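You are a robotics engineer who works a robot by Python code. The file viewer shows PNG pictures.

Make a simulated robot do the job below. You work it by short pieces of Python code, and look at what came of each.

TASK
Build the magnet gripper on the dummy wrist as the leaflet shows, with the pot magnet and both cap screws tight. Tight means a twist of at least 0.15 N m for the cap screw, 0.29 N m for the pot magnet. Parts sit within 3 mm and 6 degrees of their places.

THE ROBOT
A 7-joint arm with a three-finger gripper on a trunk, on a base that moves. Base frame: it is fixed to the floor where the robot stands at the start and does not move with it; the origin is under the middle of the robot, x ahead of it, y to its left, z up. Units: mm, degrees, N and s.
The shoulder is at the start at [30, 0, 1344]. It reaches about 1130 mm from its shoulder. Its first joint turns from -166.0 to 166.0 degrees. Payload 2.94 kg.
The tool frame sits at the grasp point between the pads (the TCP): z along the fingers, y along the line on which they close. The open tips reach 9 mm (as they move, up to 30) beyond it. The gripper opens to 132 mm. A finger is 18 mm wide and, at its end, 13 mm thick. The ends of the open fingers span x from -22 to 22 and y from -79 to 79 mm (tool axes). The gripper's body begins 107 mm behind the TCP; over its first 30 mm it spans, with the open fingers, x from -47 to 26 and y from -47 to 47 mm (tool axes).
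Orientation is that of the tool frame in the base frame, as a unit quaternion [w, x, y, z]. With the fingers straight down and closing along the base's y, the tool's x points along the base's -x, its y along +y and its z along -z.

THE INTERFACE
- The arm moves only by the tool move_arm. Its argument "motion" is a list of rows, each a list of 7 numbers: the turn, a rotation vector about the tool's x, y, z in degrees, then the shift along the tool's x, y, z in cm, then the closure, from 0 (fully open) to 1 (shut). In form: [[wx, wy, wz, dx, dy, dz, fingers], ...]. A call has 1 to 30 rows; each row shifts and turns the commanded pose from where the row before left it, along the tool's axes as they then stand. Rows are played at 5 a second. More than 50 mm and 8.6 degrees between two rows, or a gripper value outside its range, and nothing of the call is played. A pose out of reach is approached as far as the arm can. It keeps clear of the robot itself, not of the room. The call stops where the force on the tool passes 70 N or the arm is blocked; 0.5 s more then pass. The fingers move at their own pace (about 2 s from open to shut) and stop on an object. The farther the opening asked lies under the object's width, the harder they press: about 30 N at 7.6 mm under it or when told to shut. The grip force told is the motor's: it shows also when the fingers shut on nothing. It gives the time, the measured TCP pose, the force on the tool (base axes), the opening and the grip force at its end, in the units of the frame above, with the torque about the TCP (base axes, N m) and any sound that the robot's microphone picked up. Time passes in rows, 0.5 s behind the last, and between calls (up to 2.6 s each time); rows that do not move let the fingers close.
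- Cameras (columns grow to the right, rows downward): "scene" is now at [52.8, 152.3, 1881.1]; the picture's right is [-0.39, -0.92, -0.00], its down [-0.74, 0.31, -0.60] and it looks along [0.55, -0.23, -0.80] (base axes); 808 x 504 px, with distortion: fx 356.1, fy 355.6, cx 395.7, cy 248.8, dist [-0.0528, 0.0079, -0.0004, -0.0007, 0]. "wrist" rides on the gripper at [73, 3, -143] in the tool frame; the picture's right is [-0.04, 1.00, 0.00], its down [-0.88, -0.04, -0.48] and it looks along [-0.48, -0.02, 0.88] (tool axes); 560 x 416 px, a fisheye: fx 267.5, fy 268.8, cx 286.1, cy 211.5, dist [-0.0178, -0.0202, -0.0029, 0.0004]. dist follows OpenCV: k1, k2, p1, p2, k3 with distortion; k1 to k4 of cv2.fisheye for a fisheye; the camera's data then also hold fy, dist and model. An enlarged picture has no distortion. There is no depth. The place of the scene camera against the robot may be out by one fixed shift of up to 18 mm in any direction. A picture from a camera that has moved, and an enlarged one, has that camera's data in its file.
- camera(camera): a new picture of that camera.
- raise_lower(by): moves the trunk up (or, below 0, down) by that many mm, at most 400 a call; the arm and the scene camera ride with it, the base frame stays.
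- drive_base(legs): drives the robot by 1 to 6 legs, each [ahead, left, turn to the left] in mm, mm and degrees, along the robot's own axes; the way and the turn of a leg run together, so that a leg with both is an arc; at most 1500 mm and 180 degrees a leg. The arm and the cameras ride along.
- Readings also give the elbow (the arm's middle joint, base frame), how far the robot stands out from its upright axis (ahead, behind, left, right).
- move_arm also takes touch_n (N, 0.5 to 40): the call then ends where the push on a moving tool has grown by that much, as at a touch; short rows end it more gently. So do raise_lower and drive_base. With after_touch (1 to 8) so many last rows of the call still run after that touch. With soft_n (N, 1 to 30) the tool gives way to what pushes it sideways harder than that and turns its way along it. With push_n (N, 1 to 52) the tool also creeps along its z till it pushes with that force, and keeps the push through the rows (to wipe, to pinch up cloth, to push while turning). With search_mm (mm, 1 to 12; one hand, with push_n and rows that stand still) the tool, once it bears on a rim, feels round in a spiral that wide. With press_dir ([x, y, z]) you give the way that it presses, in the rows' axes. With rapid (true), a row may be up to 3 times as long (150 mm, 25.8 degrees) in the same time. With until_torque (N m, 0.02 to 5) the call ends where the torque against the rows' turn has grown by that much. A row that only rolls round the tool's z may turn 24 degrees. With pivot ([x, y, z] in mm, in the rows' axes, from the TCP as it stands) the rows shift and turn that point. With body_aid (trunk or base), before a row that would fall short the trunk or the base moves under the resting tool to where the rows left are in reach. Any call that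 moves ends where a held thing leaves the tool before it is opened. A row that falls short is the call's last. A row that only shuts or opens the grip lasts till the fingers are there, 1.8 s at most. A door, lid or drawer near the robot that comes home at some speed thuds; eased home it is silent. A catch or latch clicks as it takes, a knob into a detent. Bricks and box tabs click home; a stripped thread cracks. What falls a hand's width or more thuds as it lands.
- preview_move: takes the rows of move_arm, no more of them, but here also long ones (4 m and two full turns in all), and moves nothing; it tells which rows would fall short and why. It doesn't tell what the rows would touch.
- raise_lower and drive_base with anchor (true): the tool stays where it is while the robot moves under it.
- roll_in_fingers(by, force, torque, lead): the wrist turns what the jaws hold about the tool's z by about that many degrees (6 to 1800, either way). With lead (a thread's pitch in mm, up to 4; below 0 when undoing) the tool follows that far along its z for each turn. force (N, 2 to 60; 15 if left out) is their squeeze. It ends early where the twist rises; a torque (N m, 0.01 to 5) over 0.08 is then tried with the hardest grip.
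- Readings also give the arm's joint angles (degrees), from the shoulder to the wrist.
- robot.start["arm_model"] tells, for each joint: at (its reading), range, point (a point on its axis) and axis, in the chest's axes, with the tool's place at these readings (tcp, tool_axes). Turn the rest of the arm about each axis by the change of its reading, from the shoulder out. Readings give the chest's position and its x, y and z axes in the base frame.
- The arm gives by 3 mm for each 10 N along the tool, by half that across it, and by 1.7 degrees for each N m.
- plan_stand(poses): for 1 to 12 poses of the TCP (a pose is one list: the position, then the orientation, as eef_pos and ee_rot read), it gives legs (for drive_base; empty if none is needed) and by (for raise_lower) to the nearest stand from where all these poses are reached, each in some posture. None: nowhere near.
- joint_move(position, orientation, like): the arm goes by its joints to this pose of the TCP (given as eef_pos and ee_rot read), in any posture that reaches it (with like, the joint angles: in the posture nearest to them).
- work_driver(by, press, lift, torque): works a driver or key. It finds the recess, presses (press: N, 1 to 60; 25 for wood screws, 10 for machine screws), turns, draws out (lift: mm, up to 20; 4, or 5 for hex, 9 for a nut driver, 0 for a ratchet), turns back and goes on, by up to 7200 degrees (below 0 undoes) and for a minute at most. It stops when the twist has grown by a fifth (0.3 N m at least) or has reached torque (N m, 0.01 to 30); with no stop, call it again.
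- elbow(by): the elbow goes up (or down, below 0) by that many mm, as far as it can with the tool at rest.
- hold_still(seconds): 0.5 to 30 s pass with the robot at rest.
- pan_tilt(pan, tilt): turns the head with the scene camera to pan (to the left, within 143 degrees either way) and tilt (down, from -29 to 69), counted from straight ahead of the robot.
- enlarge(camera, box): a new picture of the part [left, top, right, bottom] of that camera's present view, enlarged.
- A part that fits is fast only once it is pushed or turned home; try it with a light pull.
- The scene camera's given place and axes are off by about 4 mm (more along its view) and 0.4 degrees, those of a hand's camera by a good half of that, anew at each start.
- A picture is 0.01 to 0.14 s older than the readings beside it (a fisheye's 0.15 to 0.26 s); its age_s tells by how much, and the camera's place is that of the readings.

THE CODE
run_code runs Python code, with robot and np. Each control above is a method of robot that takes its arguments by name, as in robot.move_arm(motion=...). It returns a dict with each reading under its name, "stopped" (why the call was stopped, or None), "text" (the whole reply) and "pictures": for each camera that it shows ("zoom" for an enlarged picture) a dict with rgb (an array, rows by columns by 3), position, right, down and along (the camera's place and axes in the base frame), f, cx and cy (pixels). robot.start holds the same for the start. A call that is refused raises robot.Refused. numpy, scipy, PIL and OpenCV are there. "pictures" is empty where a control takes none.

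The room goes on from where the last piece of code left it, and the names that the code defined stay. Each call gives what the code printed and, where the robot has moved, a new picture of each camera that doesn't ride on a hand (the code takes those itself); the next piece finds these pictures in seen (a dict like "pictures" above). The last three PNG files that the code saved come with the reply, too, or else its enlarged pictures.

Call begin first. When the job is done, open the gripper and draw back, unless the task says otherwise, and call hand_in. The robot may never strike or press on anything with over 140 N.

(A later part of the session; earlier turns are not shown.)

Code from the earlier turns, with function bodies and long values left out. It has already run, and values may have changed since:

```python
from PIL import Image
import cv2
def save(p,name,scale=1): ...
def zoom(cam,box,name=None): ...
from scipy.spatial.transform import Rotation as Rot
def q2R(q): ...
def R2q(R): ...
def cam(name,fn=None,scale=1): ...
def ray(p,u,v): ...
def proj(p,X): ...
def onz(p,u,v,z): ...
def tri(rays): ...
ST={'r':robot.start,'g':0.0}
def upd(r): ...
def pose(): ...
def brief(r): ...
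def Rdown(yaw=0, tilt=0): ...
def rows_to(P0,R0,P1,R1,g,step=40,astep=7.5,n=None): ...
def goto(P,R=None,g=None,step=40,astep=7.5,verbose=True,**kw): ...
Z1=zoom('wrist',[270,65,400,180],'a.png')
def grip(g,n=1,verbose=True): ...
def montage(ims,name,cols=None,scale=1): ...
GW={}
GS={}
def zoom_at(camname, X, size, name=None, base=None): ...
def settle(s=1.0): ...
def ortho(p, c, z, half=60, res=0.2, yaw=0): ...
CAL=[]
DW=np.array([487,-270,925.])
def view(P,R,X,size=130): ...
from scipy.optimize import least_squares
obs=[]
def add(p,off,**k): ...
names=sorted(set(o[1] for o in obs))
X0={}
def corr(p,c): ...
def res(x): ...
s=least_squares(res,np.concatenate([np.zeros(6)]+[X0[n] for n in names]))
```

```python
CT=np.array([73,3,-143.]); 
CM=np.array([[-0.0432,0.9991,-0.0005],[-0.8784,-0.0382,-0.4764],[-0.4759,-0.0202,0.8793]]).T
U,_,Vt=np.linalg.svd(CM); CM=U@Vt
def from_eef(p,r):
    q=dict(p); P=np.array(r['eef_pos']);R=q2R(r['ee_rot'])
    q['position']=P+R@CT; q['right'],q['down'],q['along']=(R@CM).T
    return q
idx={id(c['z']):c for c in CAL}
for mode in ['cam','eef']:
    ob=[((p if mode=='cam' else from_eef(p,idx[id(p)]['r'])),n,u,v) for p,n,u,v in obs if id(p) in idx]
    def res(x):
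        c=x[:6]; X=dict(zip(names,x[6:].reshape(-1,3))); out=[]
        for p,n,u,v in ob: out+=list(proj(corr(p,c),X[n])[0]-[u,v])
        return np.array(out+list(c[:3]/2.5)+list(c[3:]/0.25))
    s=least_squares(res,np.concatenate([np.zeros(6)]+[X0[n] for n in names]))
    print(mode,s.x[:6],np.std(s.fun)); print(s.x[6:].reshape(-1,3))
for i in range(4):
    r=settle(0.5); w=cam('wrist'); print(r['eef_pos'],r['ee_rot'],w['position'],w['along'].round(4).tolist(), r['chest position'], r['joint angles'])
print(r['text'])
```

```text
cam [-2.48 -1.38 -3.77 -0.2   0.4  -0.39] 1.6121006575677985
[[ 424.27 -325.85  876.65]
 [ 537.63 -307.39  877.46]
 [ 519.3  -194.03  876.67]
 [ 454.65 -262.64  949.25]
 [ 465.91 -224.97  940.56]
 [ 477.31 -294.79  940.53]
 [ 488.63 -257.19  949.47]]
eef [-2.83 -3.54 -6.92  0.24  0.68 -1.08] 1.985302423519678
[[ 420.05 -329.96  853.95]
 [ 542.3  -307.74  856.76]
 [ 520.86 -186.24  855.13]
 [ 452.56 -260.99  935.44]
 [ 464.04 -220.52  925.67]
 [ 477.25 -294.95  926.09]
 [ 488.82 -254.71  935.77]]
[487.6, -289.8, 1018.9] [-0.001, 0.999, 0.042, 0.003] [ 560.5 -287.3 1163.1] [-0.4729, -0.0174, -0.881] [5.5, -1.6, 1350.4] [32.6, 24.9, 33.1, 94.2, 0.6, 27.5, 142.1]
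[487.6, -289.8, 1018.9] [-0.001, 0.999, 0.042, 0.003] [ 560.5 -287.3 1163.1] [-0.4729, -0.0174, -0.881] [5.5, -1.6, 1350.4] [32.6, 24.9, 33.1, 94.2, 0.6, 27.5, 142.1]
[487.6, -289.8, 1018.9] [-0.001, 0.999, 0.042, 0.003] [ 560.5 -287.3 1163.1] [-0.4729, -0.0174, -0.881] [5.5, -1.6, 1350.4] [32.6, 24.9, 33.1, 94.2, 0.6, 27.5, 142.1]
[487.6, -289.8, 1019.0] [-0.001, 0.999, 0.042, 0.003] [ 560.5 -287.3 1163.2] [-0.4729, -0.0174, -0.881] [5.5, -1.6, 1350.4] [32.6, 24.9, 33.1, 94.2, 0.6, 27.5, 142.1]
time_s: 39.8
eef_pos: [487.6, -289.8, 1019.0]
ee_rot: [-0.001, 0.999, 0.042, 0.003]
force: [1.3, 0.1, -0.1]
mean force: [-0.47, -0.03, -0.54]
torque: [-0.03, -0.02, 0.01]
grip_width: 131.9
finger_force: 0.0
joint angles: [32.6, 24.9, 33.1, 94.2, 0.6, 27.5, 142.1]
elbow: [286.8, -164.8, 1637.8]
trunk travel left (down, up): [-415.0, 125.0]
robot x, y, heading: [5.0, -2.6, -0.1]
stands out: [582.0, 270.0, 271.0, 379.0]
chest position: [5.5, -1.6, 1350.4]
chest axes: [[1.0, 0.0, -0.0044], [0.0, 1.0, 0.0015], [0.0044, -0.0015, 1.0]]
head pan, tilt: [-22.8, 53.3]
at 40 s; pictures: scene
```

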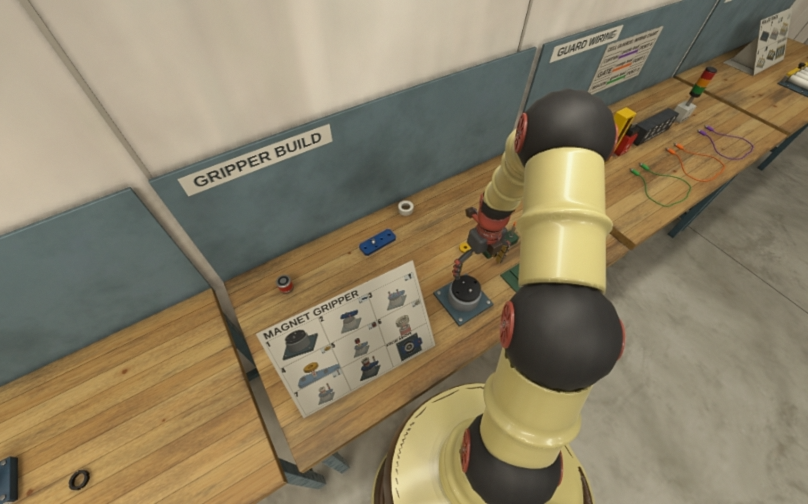

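```python
DW=np.array([474,-260,915.])
def view(P,R,X,size=130):
    goto(P,R,verbose=False); r=settle(1.0)
    w=cam('wrist'); z=zoom_at('wrist',X,size,base=w)
    return dict(r=r,w=w,z=z)
for P,yaw,sz in [([500,-270,1120],-170,150),([560,-330,1060],-170,190),([420,-300,1040],-170,190),([474,-350,1040],-80,190),([474,-262,1010],-80,210),([474,-262,1130],-80,150),([400,-330,1040],10,190),([560,-300,1040],10,190),([474,-262,1150],10,140),([474,-262,1000],10,210),([474,-262,1010],100,210),([474,-360,1060],100,190)]:
    CAL.append(view(P,Rdown(yaw),DW,sz)); print(CAL[-1]['r']['eef_pos'],CAL[-1]['r']['stopped'])
montage([c['z'] for c in CAL[6:]],'a.png',4,0.75)
```

```text
[501.8, -270.4, 1121.7] None
[559.9, -327.5, 1061.1] None
[419.5, -300.9, 1038.8] None
[472.3, -350.6, 1039.3] None
[475.7, -260.9, 1009.6] None
[473.9, -262.1, 1129.9] None
[399.3, -330.5, 1040.5] None
[559.9, -299.1, 1039.2] None
[473.2, -262.0, 1150.2] None
[473.4, -262.7, 997.1] None
[473.9, -261.3, 1012.9] None
[476.9, -360.8, 1060.6] None
at 73 s; pictures: scene, a.png
```

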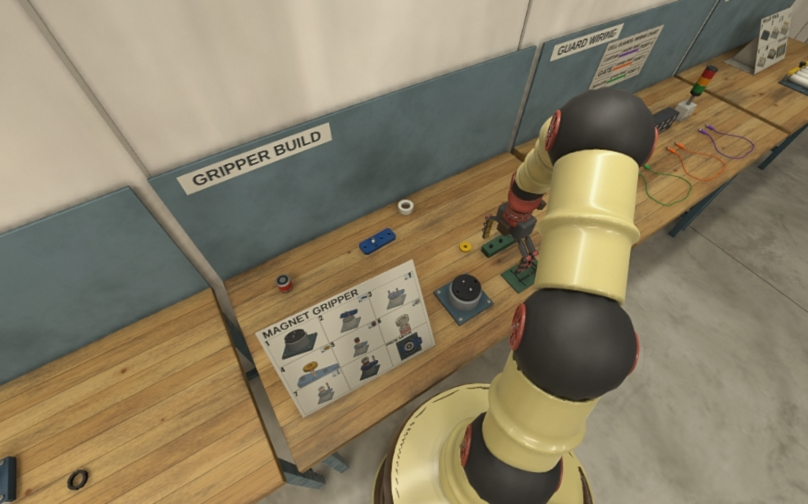

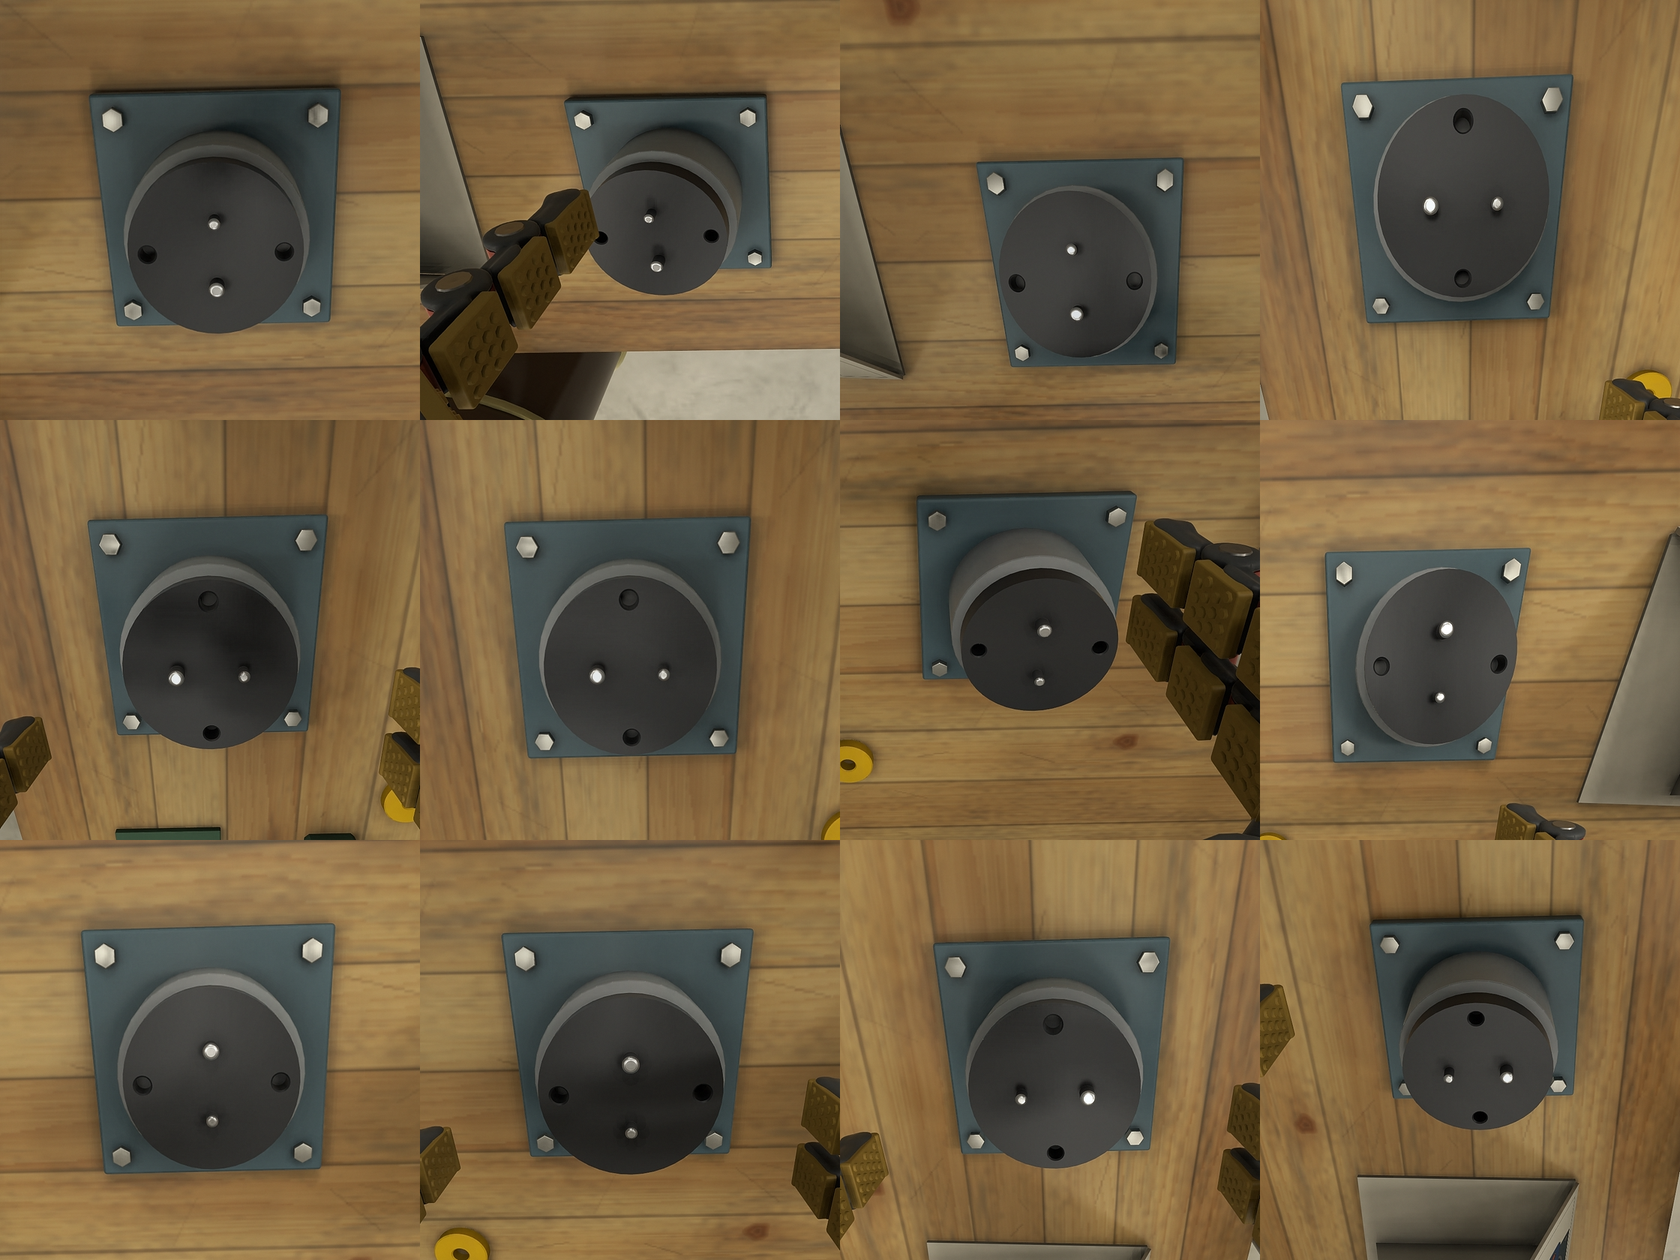

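```python
picks=[dict(D=(112,120),C=(318,115),B=(133,311),A=(311,307),small=(214,224),big=(216,290),hL=(147,254),hR=(284,251)),
dict(D=(583,120),C=(748,118),A=(755,258),small=(649,219),big=(656,267),hR=(711,236)),
dict(D=(995,183),C=(1165,180),B=(1021,353),A=(1161,351),small=(1071,250),big=(1076,314),hL=(1017,283),hR=(1134,281)),
dict(B=(1362,105),D=(1552,99),A=(1381,306),C=(1535,301),big=(1429,206),small=(1497,204),hL=(1463,121),hR=(1462,278)),
dict(B=(109,544),D=(306,540),A=(132,722),C=(292,719),big=(176,678),small=(244,677),hL=(208,600),hR=(211,733)),
dict(B=(527,547),D=(729,542),A=(544,741),C=(719,738),big=(597,676),small=(664,675),hL=(629,599),hR=(631,737)),
dict(A=(937,521),B=(1117,517),C=(939,669),big=(1045,631),small=(1040,681),hR=(978,650),hL=(1100,647)),
dict(A=(1344,573),B=(1512,569),C=(1347,748),D=(1485,746),big=(1447,629),small=(1440,697),hR=(1381,666),hL=(1499,664)),
dict(A=(104,955),B=(312,950),C=(121,1156),D=(302,1152),big=(211,1051),small=(212,1121),hR=(142,1084),hL=(280,1081)),
dict(A=(524,958),B=(731,955),C=(545,1143),big=(631,1065),small=(631,1133),hR=(559,1095),hL=(703,1092)),
dict(C=(955,967),A=(1149,962),D=(975,1141),B=(1135,1138),small=(1020,1099),big=(1089,1098),hR=(1053,1023),hL=(1055,1152)),
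dict(C=(1389,945),A=(1565,941),small=(1449,1079),big=(1507,1078),hR=(1476,1018),hL=(1480,1117))]
for k,d in enumerate(picks):
    for n,(u,v) in d.items(): obs.append((CAL[6+k]['z'],n,(u+.5-(k%4)*420)/0.75-.5,(v+.5-(k//4)*420)/0.75-.5))
names=sorted(set(o[1] for o in obs))
for n in names: X0[n],e=tri([ray(p,u,v) for p,m,u,v in obs if m==n])
idx={id(c['z']):i for i,c in enumerate(CAL)}
SOL={}
for mode in ['cam','eef']:
    V=[(c['z'] if mode=='cam' else from_eef(c['z'],c['r'])) for c in CAL]
    ob=[[(n,u,v) for p,n,u,v in obs if p is c['z']] for c in CAL]
    nv=len(CAL)
    def res(x):
        c=x[:6]; X=dict(zip(names,x[6:30].reshape(-1,3))); e=x[30:].reshape(nv,6); out=[]
        for i in range(nv):
            q=corr(V[i],c+e[i]); uv=proj(q,[X[n] for n,u,v in ob[i]])-[[u,v] for n,u,v in ob[i]]
            out+=list(uv.ravel()/0.6)
        return np.array(out+list(c[:3]/2.5)+list(c[3:]/0.25)+list((e/[.5,.5,.5,.12,.12,.12]).ravel()))
    s=least_squares(res,np.concatenate([np.zeros(6)]+[X0[n] for n in names]+[np.zeros(6*nv)]))
    cov=np.linalg.inv(s.jac.T@s.jac)
    print(mode,s.x[:6],np.sqrt(np.diag(cov))[:9],'cost',s.cost); 
    for n,X in zip(names,s.x[6:30].reshape(-1,3)): print(n,X)
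    print(s.x[30:].reshape(nv,6).std(0)); SOL[mode]=s
```

```text
cam [-1.43 -1.22 -0.39 -0.04  0.08  0.15] [0.28 1.22 2.2  0.06 0.08 0.14 0.28 0.28 2.66] cost 77.85420709897065
A [ 424.8  -324.47  877.73]
B [ 407.94 -212.49  878.79]
C [ 536.92 -307.6   877.94]
D [ 519.98 -195.61  877.98]
big [ 455.61 -262.48  949.34]
hL [ 467.12 -225.45  940.47]
hR [ 477.53 -294.46  940.61]
small [ 489.11 -257.54  949.36]
[0.29 0.43 0.28 0.06 0.06 0.05]
eef [-1.72 -1.22 -0.76  0.04  0.15 -0.01] [0.28 1.22 2.2  0.06 0.08 0.14 0.28 0.28 2.66] cost 86.28920806568954
A [ 424.58 -324.43  875.47]
B [ 407.25 -211.65  876.45]
C [ 537.45 -307.15  875.7 ]
D [ 520.09 -194.37  875.67]
big [ 455.43 -261.93  947.72]
hL [ 466.9 -224.6  938.7]
hR [ 477.59 -294.07  938.94]
small [ 489.14 -256.87  947.76]
[0.31 0.48 0.36 0.08 0.05 0.06]
at 73 s; pictures: none, as the robot has not moved
```

```python
CC=(SOL['cam'].x[:6]+SOL['eef'].x[:6])/2
def fix(p,r=None):
    r=r or ST['r']; a=corr(p,SOL['cam'].x[:6]); b=corr(from_eef(p,r),SOL['eef'].x[:6]); q=dict(p)
    q['position']=(a['position']+b['position'])/2
    M=np.array([(a[k]+b[k])/2 for k in ['right','down','along']]).T; U,_,Vt=np.linalg.svd(M); q['right'],q['down'],q['along']=(U@Vt).T
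    q['r']=r
    return q
def intool(p):
    # same picture, with the camera's pose in the tool frame
    q=dict(p); q['position']=CT; q['right'],q['down'],q['along']=CM.T
    return corr(q,SOL['eef'].x[:6])
def wz(X,size,name=None):
    w=cam('wrist'); return fix(zoom_at('wrist',X,size,name,base=w))
def wzt(Xt,size,name=None):
    P,R=pose(); return wz(P+R@np.array(Xt,float),size,name)
YAW=8.6; DC=np.array([472.3,-259.7,939.5])
ex=np.array([np.cos(np.radians(YAW)),np.sin(np.radians(YAW)),0]); ey=np.array([-ex[1],ex[0],0]); ez=np.array([0,0,1.])
goto([600,-320,1060],Rdown(YAW),verbose=False)
goto([730,-230,1000],Rdown(YAW),g=1.0); settle(1)
T1=wzt([0,0,10],100,'a.png')
PL1=wz([811,-91,870],130,'b.png')
w=cam('wrist','c.png',1.5)
```

```text
t 78.1 pos [ 730.  -228.3 1000.3] q [0.001, -0.078, 0.997, 0.002] F [0.4, -0.4, 0.6] T [0.03, -0.03, -0.04] w 4.8 ff 1.7 stop None
at 79 s; pictures: scene, a.png, b.png, c.png
```

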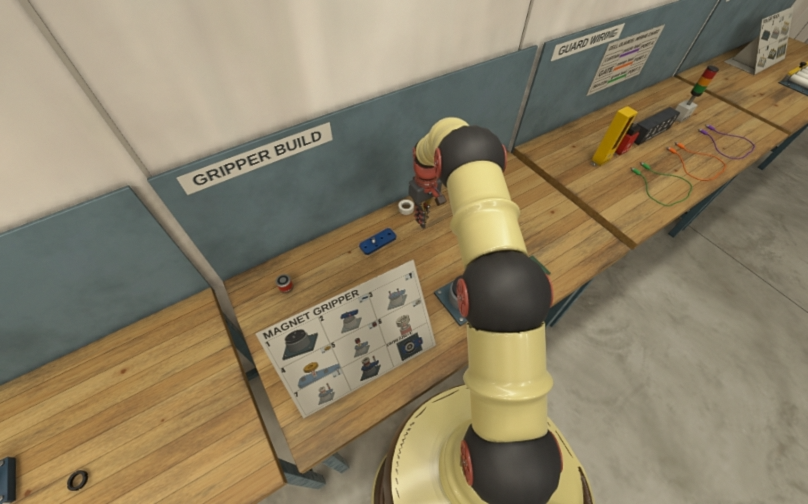

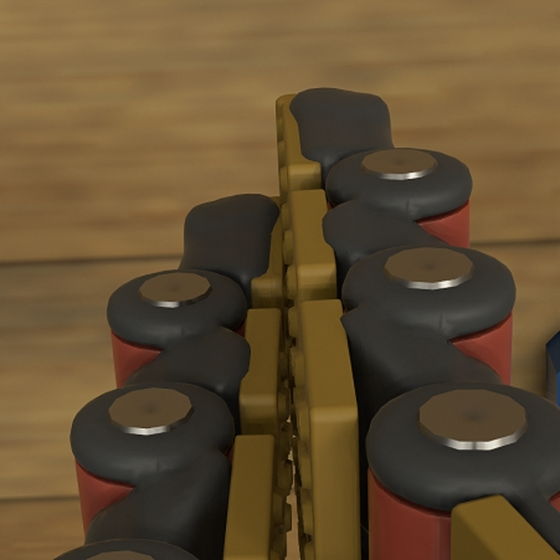

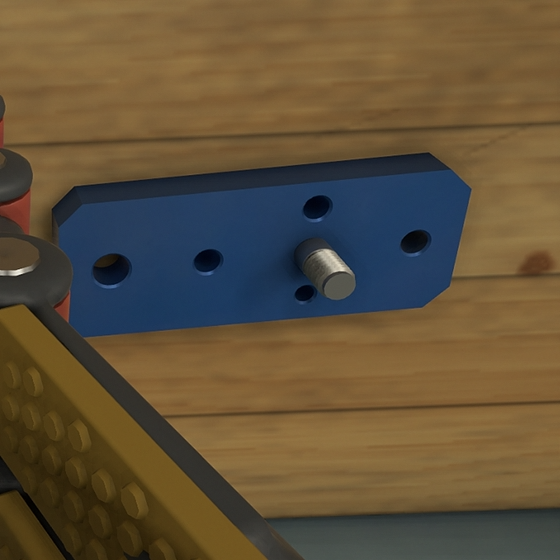

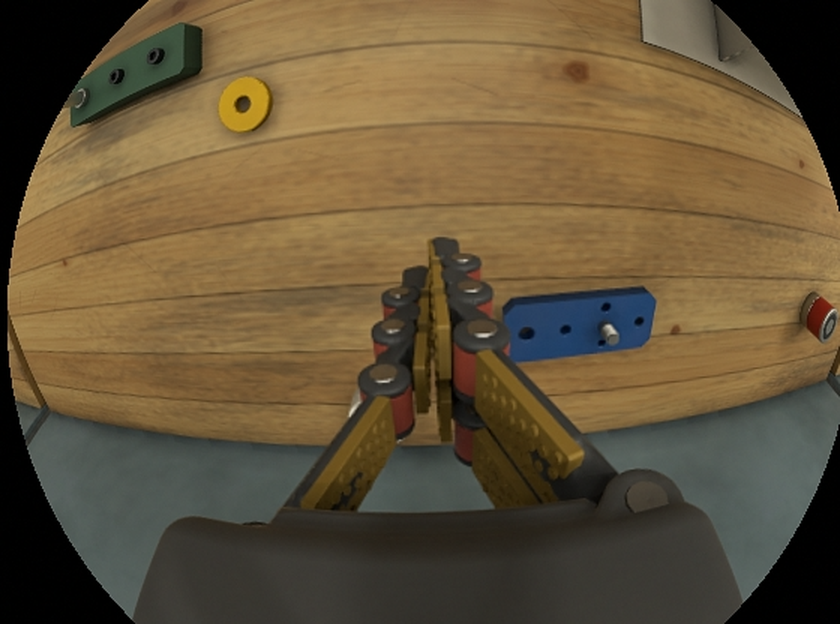

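```python
def onplane(p,u,v,ax,val):
    o,d=ray(p,u,v); return o+d*(val-o[ax])/d[ax]
t=intool(T1)
print(onplane(t,278,95,0,22),onplane(t,280,197,0,9),onplane(t,390,100,0,22),onplane(t,186,208,0,9))
for g in GW:
    pass
goto([730,-230,915],Rdown(YAW)); 
def descend(dz,touch=4,step=2.0,g=None,**kw):
    n=max(1,int(np.ceil(abs(dz)/step))); g=ST['g'] if g is None else g
    r=None
    while n>0:
        k=min(n,30); r=upd(robot.move_arm(motion=[[0,0,0,0,0,float(np.sign(dz)*min(step,abs(dz))/10),g]]*k,touch_n=touch,**kw)); n-=k
        if r['stopped']: break
    brief(r); return r
r=descend(36,touch=3,step=1.2); print(r['text'])
r=settle(1); print(r['eef_pos'],r['mean force'])
```

```text
[22.   -0.65 25.58] [ 9.   -0.96 25.56] [22.   12.51 21.85] [  9.   -12.51  23.13]
t 80.4 pos [ 728.5 -229.5  914.1] q [-0.001, -0.073, 0.997, 0.0] F [0.7, -0.1, 0.4] T [0.02, -0.02, 0.01] w 0.1 ff 17.5 stop None
t 86.3 pos [ 729.6 -231.4  886.5] q [-0.001, -0.073, 0.997, 0.0] F [0.4, 1.1, 1.4] T [0.02, -0.04, 0.01] w 0.1 ff 17.7 stop stopped in row 27: the force on the tool changed by as much as was asked; the commanded pose now lies on the row's line, as far along as the tool got
time_s: 86.3
eef_pos: [729.6, -231.4, 886.5]
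ee_rot: [-0.001, -0.073, 0.997, 0.0]
force: [0.4, 1.1, 1.4]
torque: [0.02, -0.04, 0.01]
grip_width: 0.1
finger_force: 17.7
joint angles: [18.3, 60.4, 23.6, 53.8, -0.1, 41.8, -26.6]
elbow: [428.7, -132.0, 1439.2]
joints allow a turn about the tool's z of: [190.0, -140.0]
trunk travel left (down, up): [-410.0, 130.0]
robot x, y, heading: [5.0, -2.6, -0.1]
stands out: [792.0, 270.0, 272.0, 286.0]
chest position: [7.9, -1.7, 1344.5]
chest axes: [[1.0, 0.0, -0.0065], [0.0, 1.0, 0.001], [0.0065, -0.001, 1.0]]
head pan, tilt: [-22.8, 53.3]
stopped in row 27: the force on the tool changed by as much as was asked; the commanded pose now lies on the row's line, as far along as the tool got
[729.3, -231.5, 886.5] [0.2, 0.35, 0.67]
at 87 s; pictures: scene
```

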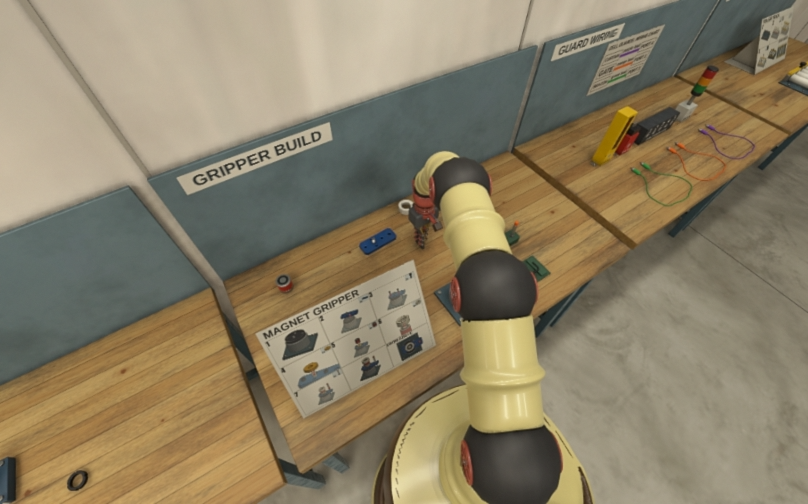

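```python
ZT=860.0
def tip(w): return -30+np.sqrt(3600-(w/2-20.3)**2)
def gw(w): return float(np.clip(1-w/132,0,1))
goto([730,-230,990],Rdown(YAW),g=gw(100),verbose=False)
goto([800,-110,990],Rdown(YAW)); settle(1)
PL2=wz([805,-91,872],190)
goto([800,-110,990],Rdown(YAW+90)); settle(1)
PL3=wz([805,-91,872],190)
montage([PL2,PL3],'a.png',2,1.5)
```

```text
t 90.5 pos [ 797.4 -110.1  991.5] q [0.0, -0.074, 0.997, 0.0] F [0.3, -0.4, 0.4] T [-0.01, -0.03, 0.02] w 99.8 ff 0.0 stop None
t 94.4 pos [ 801.9 -111.6  990.2] q [0.0, 0.76, -0.65, 0.005] F [-0.5, 0.0, 0.8] T [0.02, -0.02, 0.01] w 99.8 ff 0.1 stop None
at 95 s; pictures: scene, a.png
```

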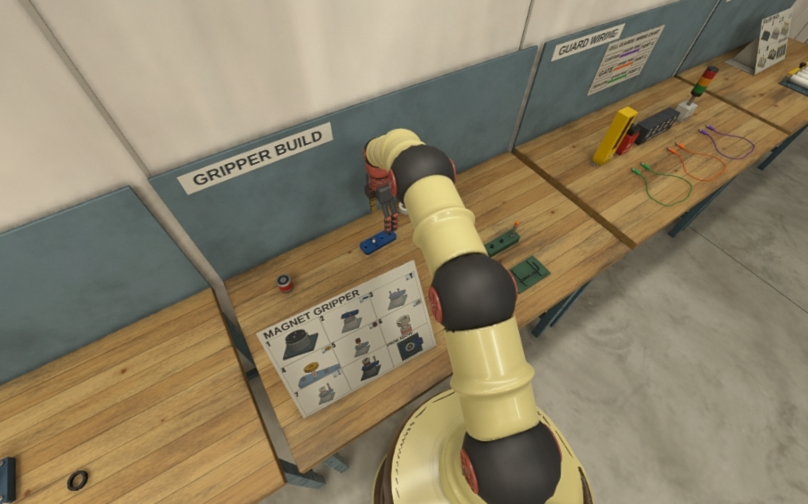

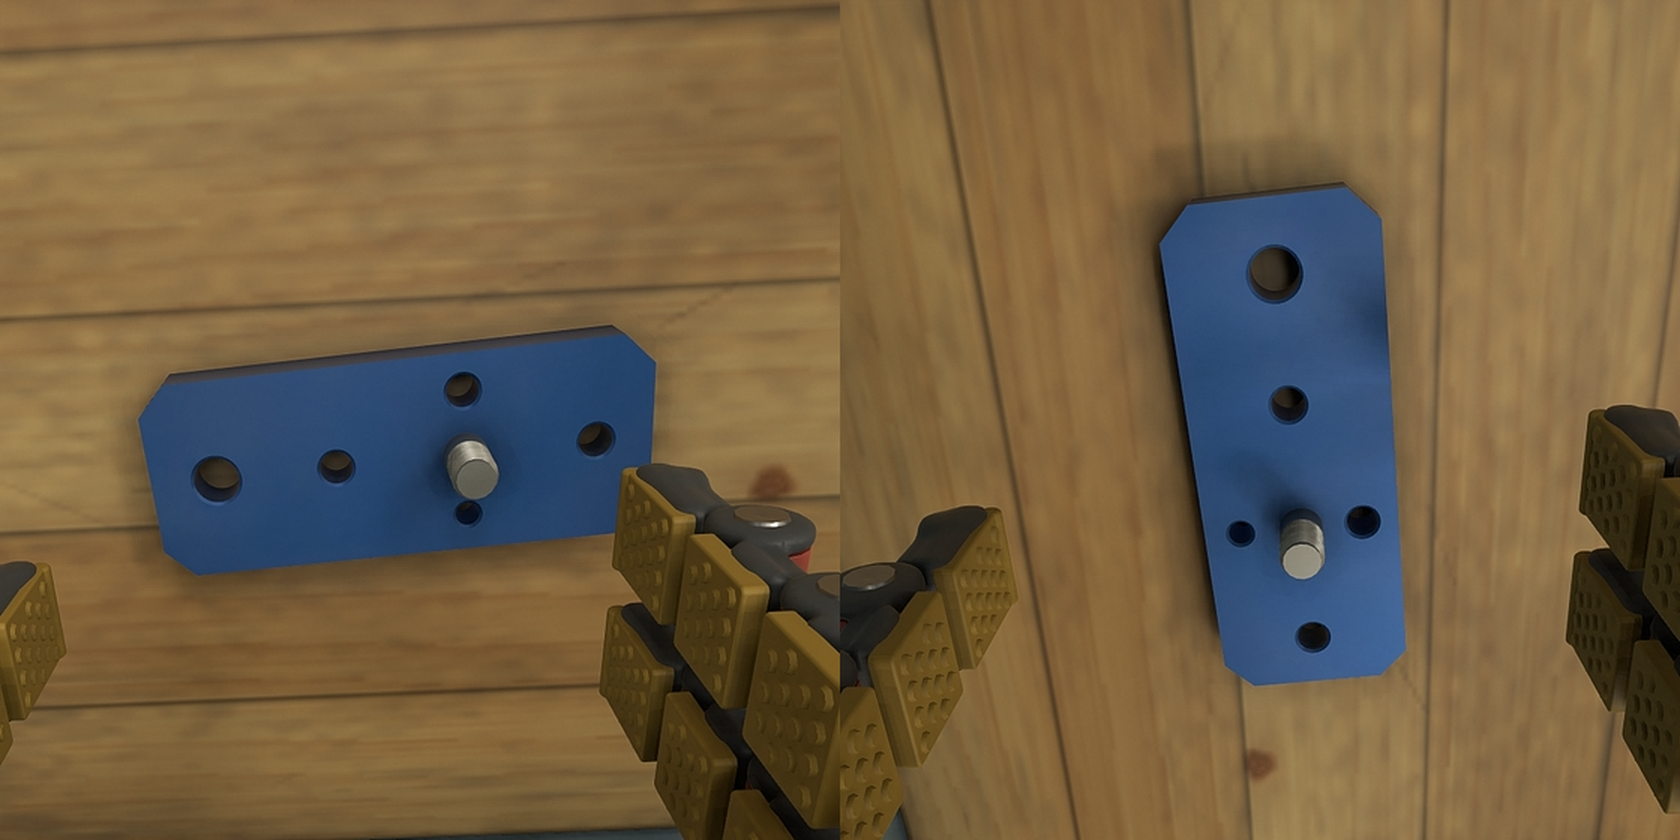

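```python
def m15(u,v,off=0): return ((u+.5-off)/1.5-.5,(v+.5)/1.5-.5)
A=dict(sens=(217,478),hR=(336,466),big=(462,389),small=(468,512),hL=(596,439),stud=(477,479),c1=(170,375),c2=(139,421),c3=(164,552),c4=(199,575),c5=(625,334),c6=(656,363))
B=dict(sens=(1274,273),hR=(1288,404),big=(1363,521),small=(1240,533),hL=(1313,636),stud=(1302,561),c1=(1381,218),c2=(1346,189),c3=(1187,205),c4=(1160,244),c5=(1406,649),c6=(1387,674))
PP={}
for n in A:
    PP[n],e=tri([ray(PL2,*m15(*A[n])),ray(PL3,*m15(*B[n],840))]); print(n,PP[n],e)
d=PP['hL']-PP['sens']; print(np.degrees(np.arctan2(d[1],d[0]))-90, np.linalg.norm(PP['hL']-PP['hR']),np.linalg.norm(PP['big']-PP['small']),np.linalg.norm(d))
```

```text
sens [ 809.32 -140.85  873.77] [0.06, 0.06]
hR [ 802.31 -108.85  874.71] [0.06, 0.06]
big [778.27 -78.48 875.04] [0.03, 0.03]
small [811.56 -70.97 874.48] [0.01, 0.01]
hL [787.57 -40.59 874.69] [0.18, 0.18]
stud [795.07 -74.66 896.97] [0.19, 0.19]
c1 [ 784.49 -155.42  866.77] [0.02, 0.02]
c2 [ 794.7  -161.88  877.42] [0.15, 0.15]
c3 [ 831.35 -154.38  876.58] [0.0, 0.0]
c4 [ 837.5  -144.59  875.78] [0.29, 0.29]
c5 [760.09 -39.99 876.  ] [0.18, 0.18]
c6 [765.26 -32.13 879.34] [0.96, 0.96]
12.238352366245394 69.83412875413117 34.127656493102485 102.59306244516148
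at 95 s; pictures: none, as the robot has not moved
```

```python
def fine(P,R,tol=0.6,atol=0.35,n=4,verbose=True):
    P=np.array(P,float)
    for i in range(n):
        settle(0.5); P0,R0=pose()
        e=np.linalg.norm(P-P0); a=np.degrees(np.linalg.norm(Rot.from_matrix(R0.T@R).as_rotvec()))
        if e<tol and a<atol: break
        r=goto(P,R,verbose=False)
        if r['stopped']: print(r['stopped']); break
    else: settle(0.5)
    P0,R0=pose()
    if verbose: print('at',P0,'err',P0-P,'aerr',np.degrees(Rot.from_matrix(R0@R.T).as_rotvec()),'F',ST['r'].get('mean force'))
Rp=Rdown(102.2)
goto([795,-74.7,935],Rp,g=gw(76)); fine([795,-74.7,935],Rp)
goto([795,-74.7,893],Rp,step=8,touch_n=6); fine([795,-74.7,892.5],Rp)
PL4=wz([797,-84,875],230,'a.png')
```

```text
t 96.4 pos [795.1 -74.  933.7] q [0.002, 0.777, -0.629, -0.002] F [-0.2, -0.4, -0.6] T [0.0, 0.03, -0.03] w 76.0 ff 0.1 stop None
at [794.7 -74.3 935.4] err [-0.3  0.4  0.4] aerr [-0.32 -0.03  0.3 ] F [0.03, -0.2, 0.32]
t 104.2 pos [795.4 -76.5 901.6] q [0.0, 0.777, -0.629, -0.001] F [1.2, 0.3, 0.7] T [0.01, 0.0, -0.03] w 76.0 ff 0.1 stop stopped in row 6: the force on the tool changed by as much as was asked; the commanded pose now lies on the row's line, as far along as the tool got
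at [794.3 -73.5 887.1] err [-0.7  1.2 -5.4] aerr [ 0.23 -0.63 -0.34] F [-1.88, 4.12, 7.9]
at 109 s; pictures: scene, a.png
```

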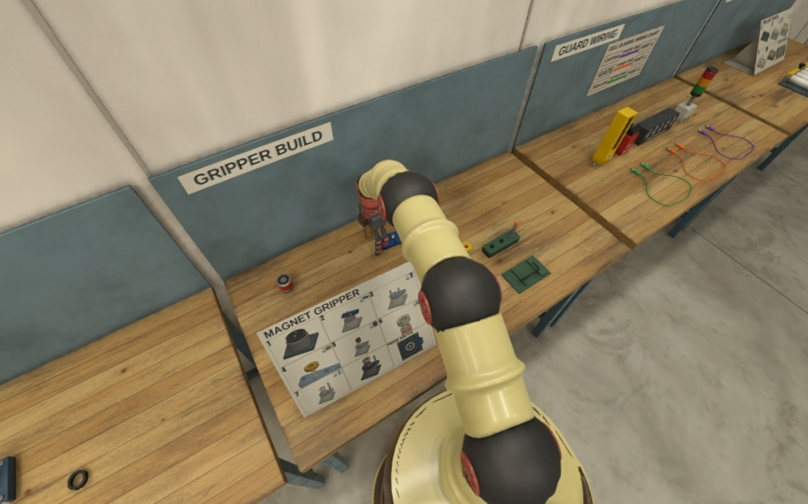

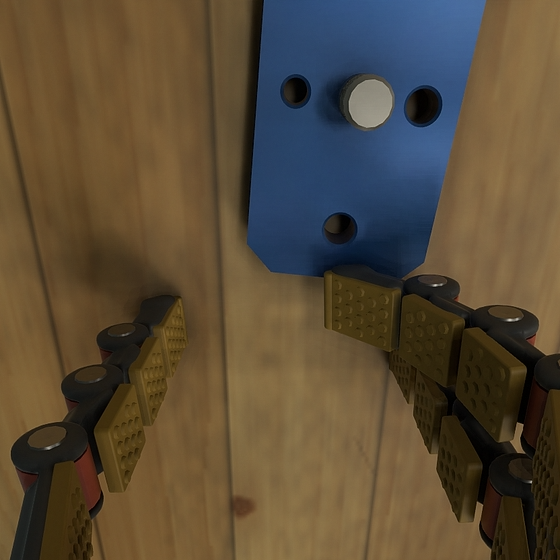

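```python
w=cam('wrist','a.png',1.5); zoom('scene',[340,200,420,270],'b.png')
print(ST['r']['text'])
for n,(u,v) in dict(stud=(369,103),hL=(340,228),big=(423,106),small=(295,91)).items(): print(n,onz(PL4,u,v,897 if n=='stud' else 874.7))
print(PL4['position'],PL4['f'],PL4['cx'],PL4['cy'])
```

```text
time_s: 109.2
eef_pos: [794.3, -73.5, 887.1]
ee_rot: [-0.005, 0.776, -0.63, 0.003]
force: [-2.2, 4.0, 7.5]
mean force: [-1.88, 4.12, 7.9]
torque: [0.03, 0.29, -0.16]
grip_width: 77.0
finger_force: 1.8
joint angles: [5.8, 65.3, 20.3, 47.9, 0.7, 45.6, -108.2]
elbow: [458.3, -43.1, 1416.0]
trunk travel left (down, up): [-410.0, 130.0]
robot x, y, heading: [5.0, -2.6, -0.1]
stands out: [850.0, 270.0, 276.0, 270.0]
chest position: [8.7, 0.9, 1345.0]
chest axes: [[1.0, 0.0001, -0.0058], [-0.0001, 1.0, -0.001], [0.0058, 0.001, 1.0]]
head pan, tilt: [-22.8, 53.3]
stud [ 788.15 -144.06  897.  ]
hL [ 785.62 -110.06  874.7 ]
big [ 770.94 -145.07  874.7 ]
small [ 804.66 -143.04  874.7 ]
[ 806.52 -147.73 1030.01] 534.6 285.9 360.3
at 109 s; pictures: a.png, b.png
```

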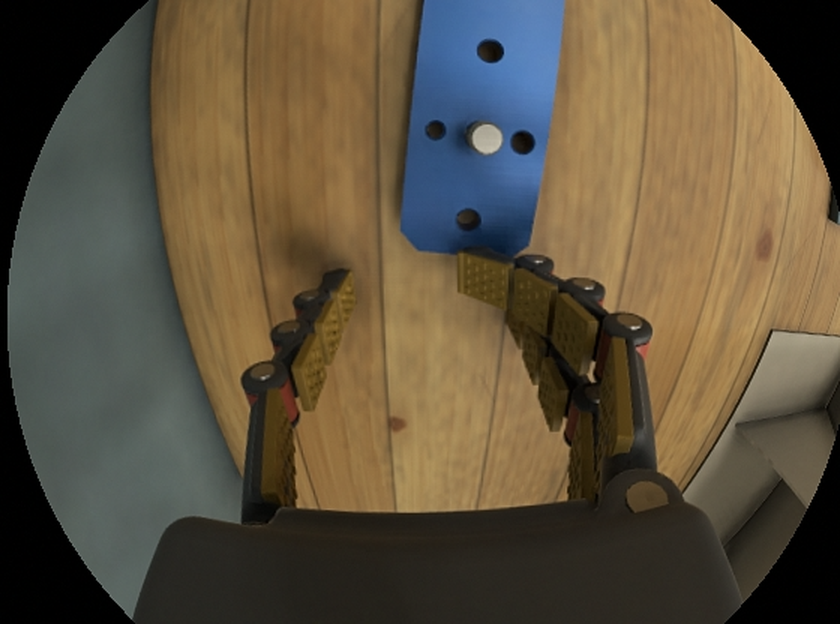

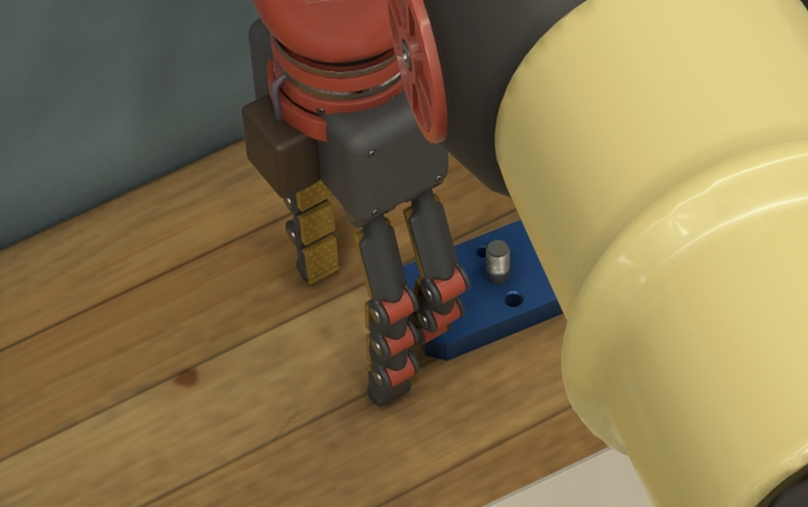

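```python
P0,R0=pose()
goto(P0+[0,0,25],Rp,step=4); goto([792,-130,985],Rp); settle(1)
PL5=wz([790,-160,872],200,'a.png'); w=cam('wrist','b.png',1.5)
print('knot before',onz(PL2,*m15(770,482),ZT),'knot now',onz(PL4,243,507,ZT))
```

```text
t 111.2 pos [792.  -75.6 908.5] q [-0.006, 0.778, -0.628, 0.005] F [0.1, -0.3, -0.2] T [-0.01, 0.0, 0.01] w 76.4 ff 0.1 stop None
t 112.7 pos [ 794.  -129.   986.5] q [0.004, 0.781, -0.625, -0.002] F [-0.6, 0.0, -0.9] T [0.01, 0.04, -0.04] w 76.4 ff 0.1 stop None
knot before [798.41  17.11 860.  ] knot now [799.2   17.04 860.  ]
at 114 s; pictures: scene, a.png, b.png
```

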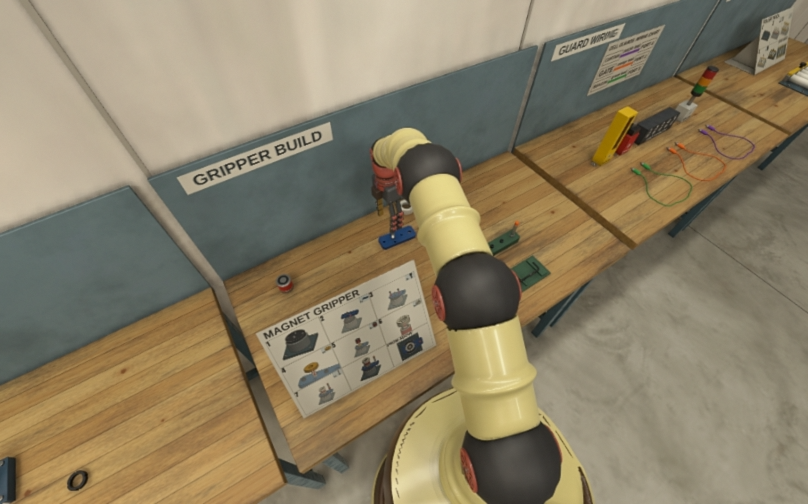

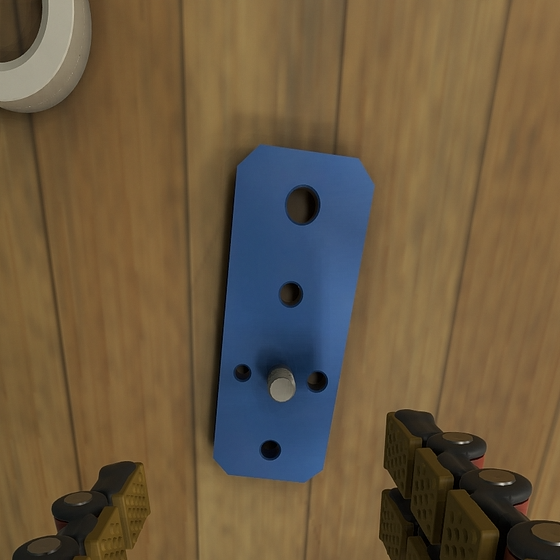

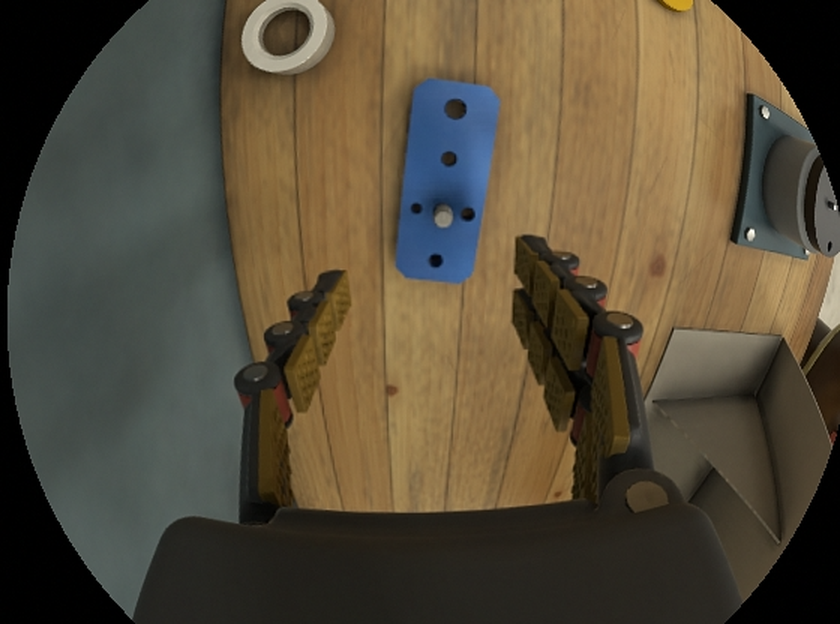

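```python
def fine(P,R,tol=0.6,atol=0.35,n=3,verbose=True):
    P=np.array(P,float)
    for i in range(n+1):
        settle(0.5); P0,R0=pose()
        if np.linalg.norm(ST['r']['mean force'])>3.5+ST.get('load',0): print('FORCE, no correction'); break
        e=np.linalg.norm(P-P0); a=np.degrees(np.linalg.norm(Rot.from_matrix(R0.T@R).as_rotvec()))
        if (e<tol and a<atol) or i==n: break
        r=goto(P,R,verbose=False,touch_n=5)
        if r['stopped']: print(r['stopped']); break
    P0,R0=pose()
    if verbose: print('at',P0,'err',P0-P,'aerr',np.degrees(Rot.from_matrix(R0@R.T).as_rotvec()),'F',ST['r'].get('mean force'))
Q={n:onz(PL5,u,v,874.7) for n,(u,v) in dict(sens=(302,205),hR=(290,294),hL=(270,450),big=(317,381),small=(242,372)).items()}
print(Q); c=(Q['hR']+Q['hL']+Q['big']+Q['small'])/4; d=Q['hL']-Q['sens']; yp=np.degrees(np.arctan2(d[1],d[0])); print(c,yp)
Rp=Rdown(yp); goto([c[0],c[1],935],Rp); fine([c[0],c[1],935],Rp)
PL6=wz([c[0],c[1],875],230,'a.png')
```

```text
{'sens': array([ 791.42, -212.2 ,  874.7 ]), 'hR': array([ 789.53, -179.62,  874.7 ]), 'hL': array([ 785.01, -110.23,  874.7 ]), 'big': array([ 770.23, -146.14,  874.7 ]), 'small': array([ 804.12, -144.2 ,  874.7 ])}
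[ 787.22 -145.05  874.7 ] 93.59582110268026
t 115.2 pos [ 786.9 -144.1  934.8] q [0.0, 0.728, -0.686, 0.002] F [1.0, 0.3, 0.7] T [0.02, -0.01, 0.03] w 76.4 ff 0.1 stop None
at [ 787.5 -145.3  933.8] err [ 0.28 -0.25 -1.2 ] aerr [ 0.08 -0.08  0.21] F [0.26, -0.06, -0.22]
at 120 s; pictures: scene, a.png
```

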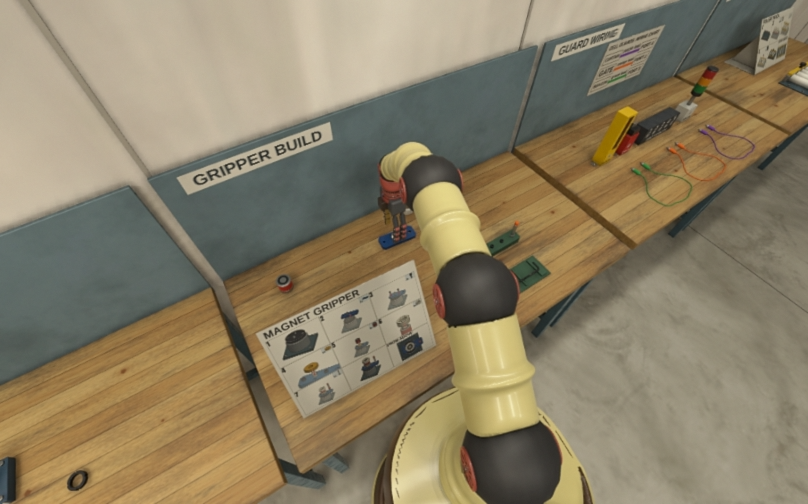

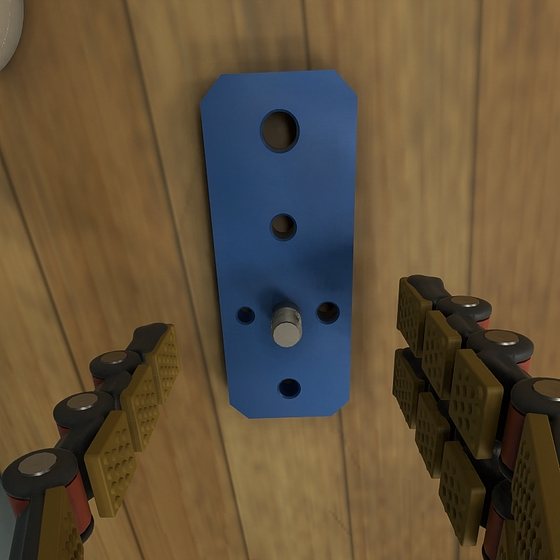

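```python
r=goto([c[0],c[1],893],Rp,step=4,touch_n=4)
if not r['stopped']: fine([c[0],c[1],892.5],Rp,n=2)
PL7=wz([c[0],c[1],875],260,'a.png')
```

```text
t 122.2 pos [ 788.9 -145.   893.7] q [0.0, 0.728, -0.686, 0.001] F [-0.2, 0.1, -0.4] T [-0.01, -0.05, 0.03] w 76.4 ff 0.1 stop None
at [ 789.2 -144.3  892.3] err [ 1.98  0.75 -0.2 ] aerr [0.16 0.01 0.38] F [-0.33, -0.17, -0.28]
at 125 s; pictures: scene, a.png
```

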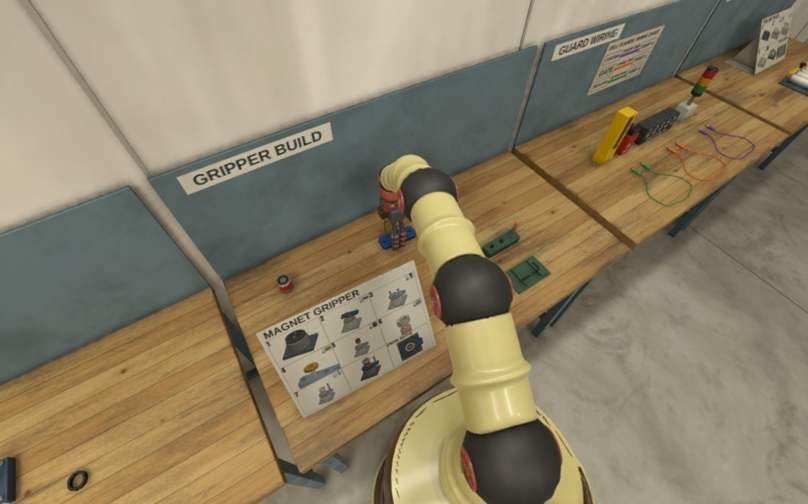

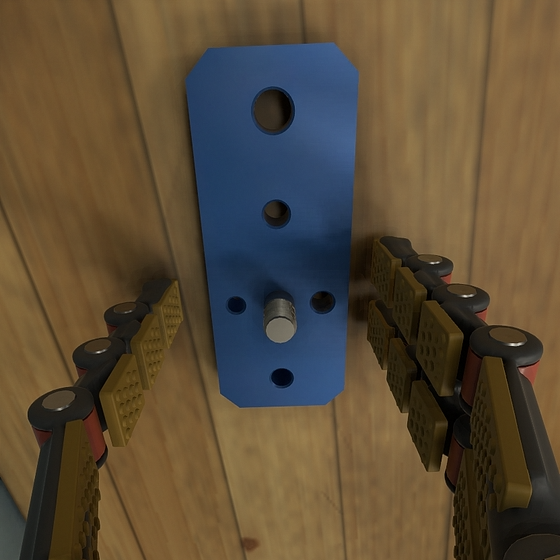

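```python
grip(gw(60),2); grip(gw(44),4)
PL8=wzt([10,0,18],260)
P0,R0=pose(); goto(P0+[0,0,30],Rp,step=6); r=settle(1); print(r['mean force'],r['torque'],r['grip_width'],r['finger_force'])
PL9=wzt([10,0,18],200)
montage([PL8,PL9],'a.png',2,1.5); zoom('scene',[360,200,430,260],'b.png')
```

```text
t 126.2 pos [ 789.7 -144.3  892.3] q [0.0, 0.731, -0.682, -0.001] F [-1.0, 0.4, 0.3] T [-0.03, -0.01, 0.02] w 60.5 ff 0.0 stop None
t 128.0 pos [ 789.3 -143.9  892.4] q [0.001, 0.73, -0.684, -0.002] F [0.6, 0.4, 1.7] T [0.26, -0.02, -0.01] w 53.5 ff 30.6 stop None
t 129.4 pos [ 789.6 -144.3  920.8] q [0.001, 0.731, -0.682, -0.002] F [0.0, 0.0, -2.8] T [0.05, -0.04, -0.05] w 53.5 ff 30.0 stop None
[-0.05, 0.35, -2.63] [0.08, -0.03, -0.01] 53.5 30.2
at 130 s; pictures: scene, a.png, b.png
```

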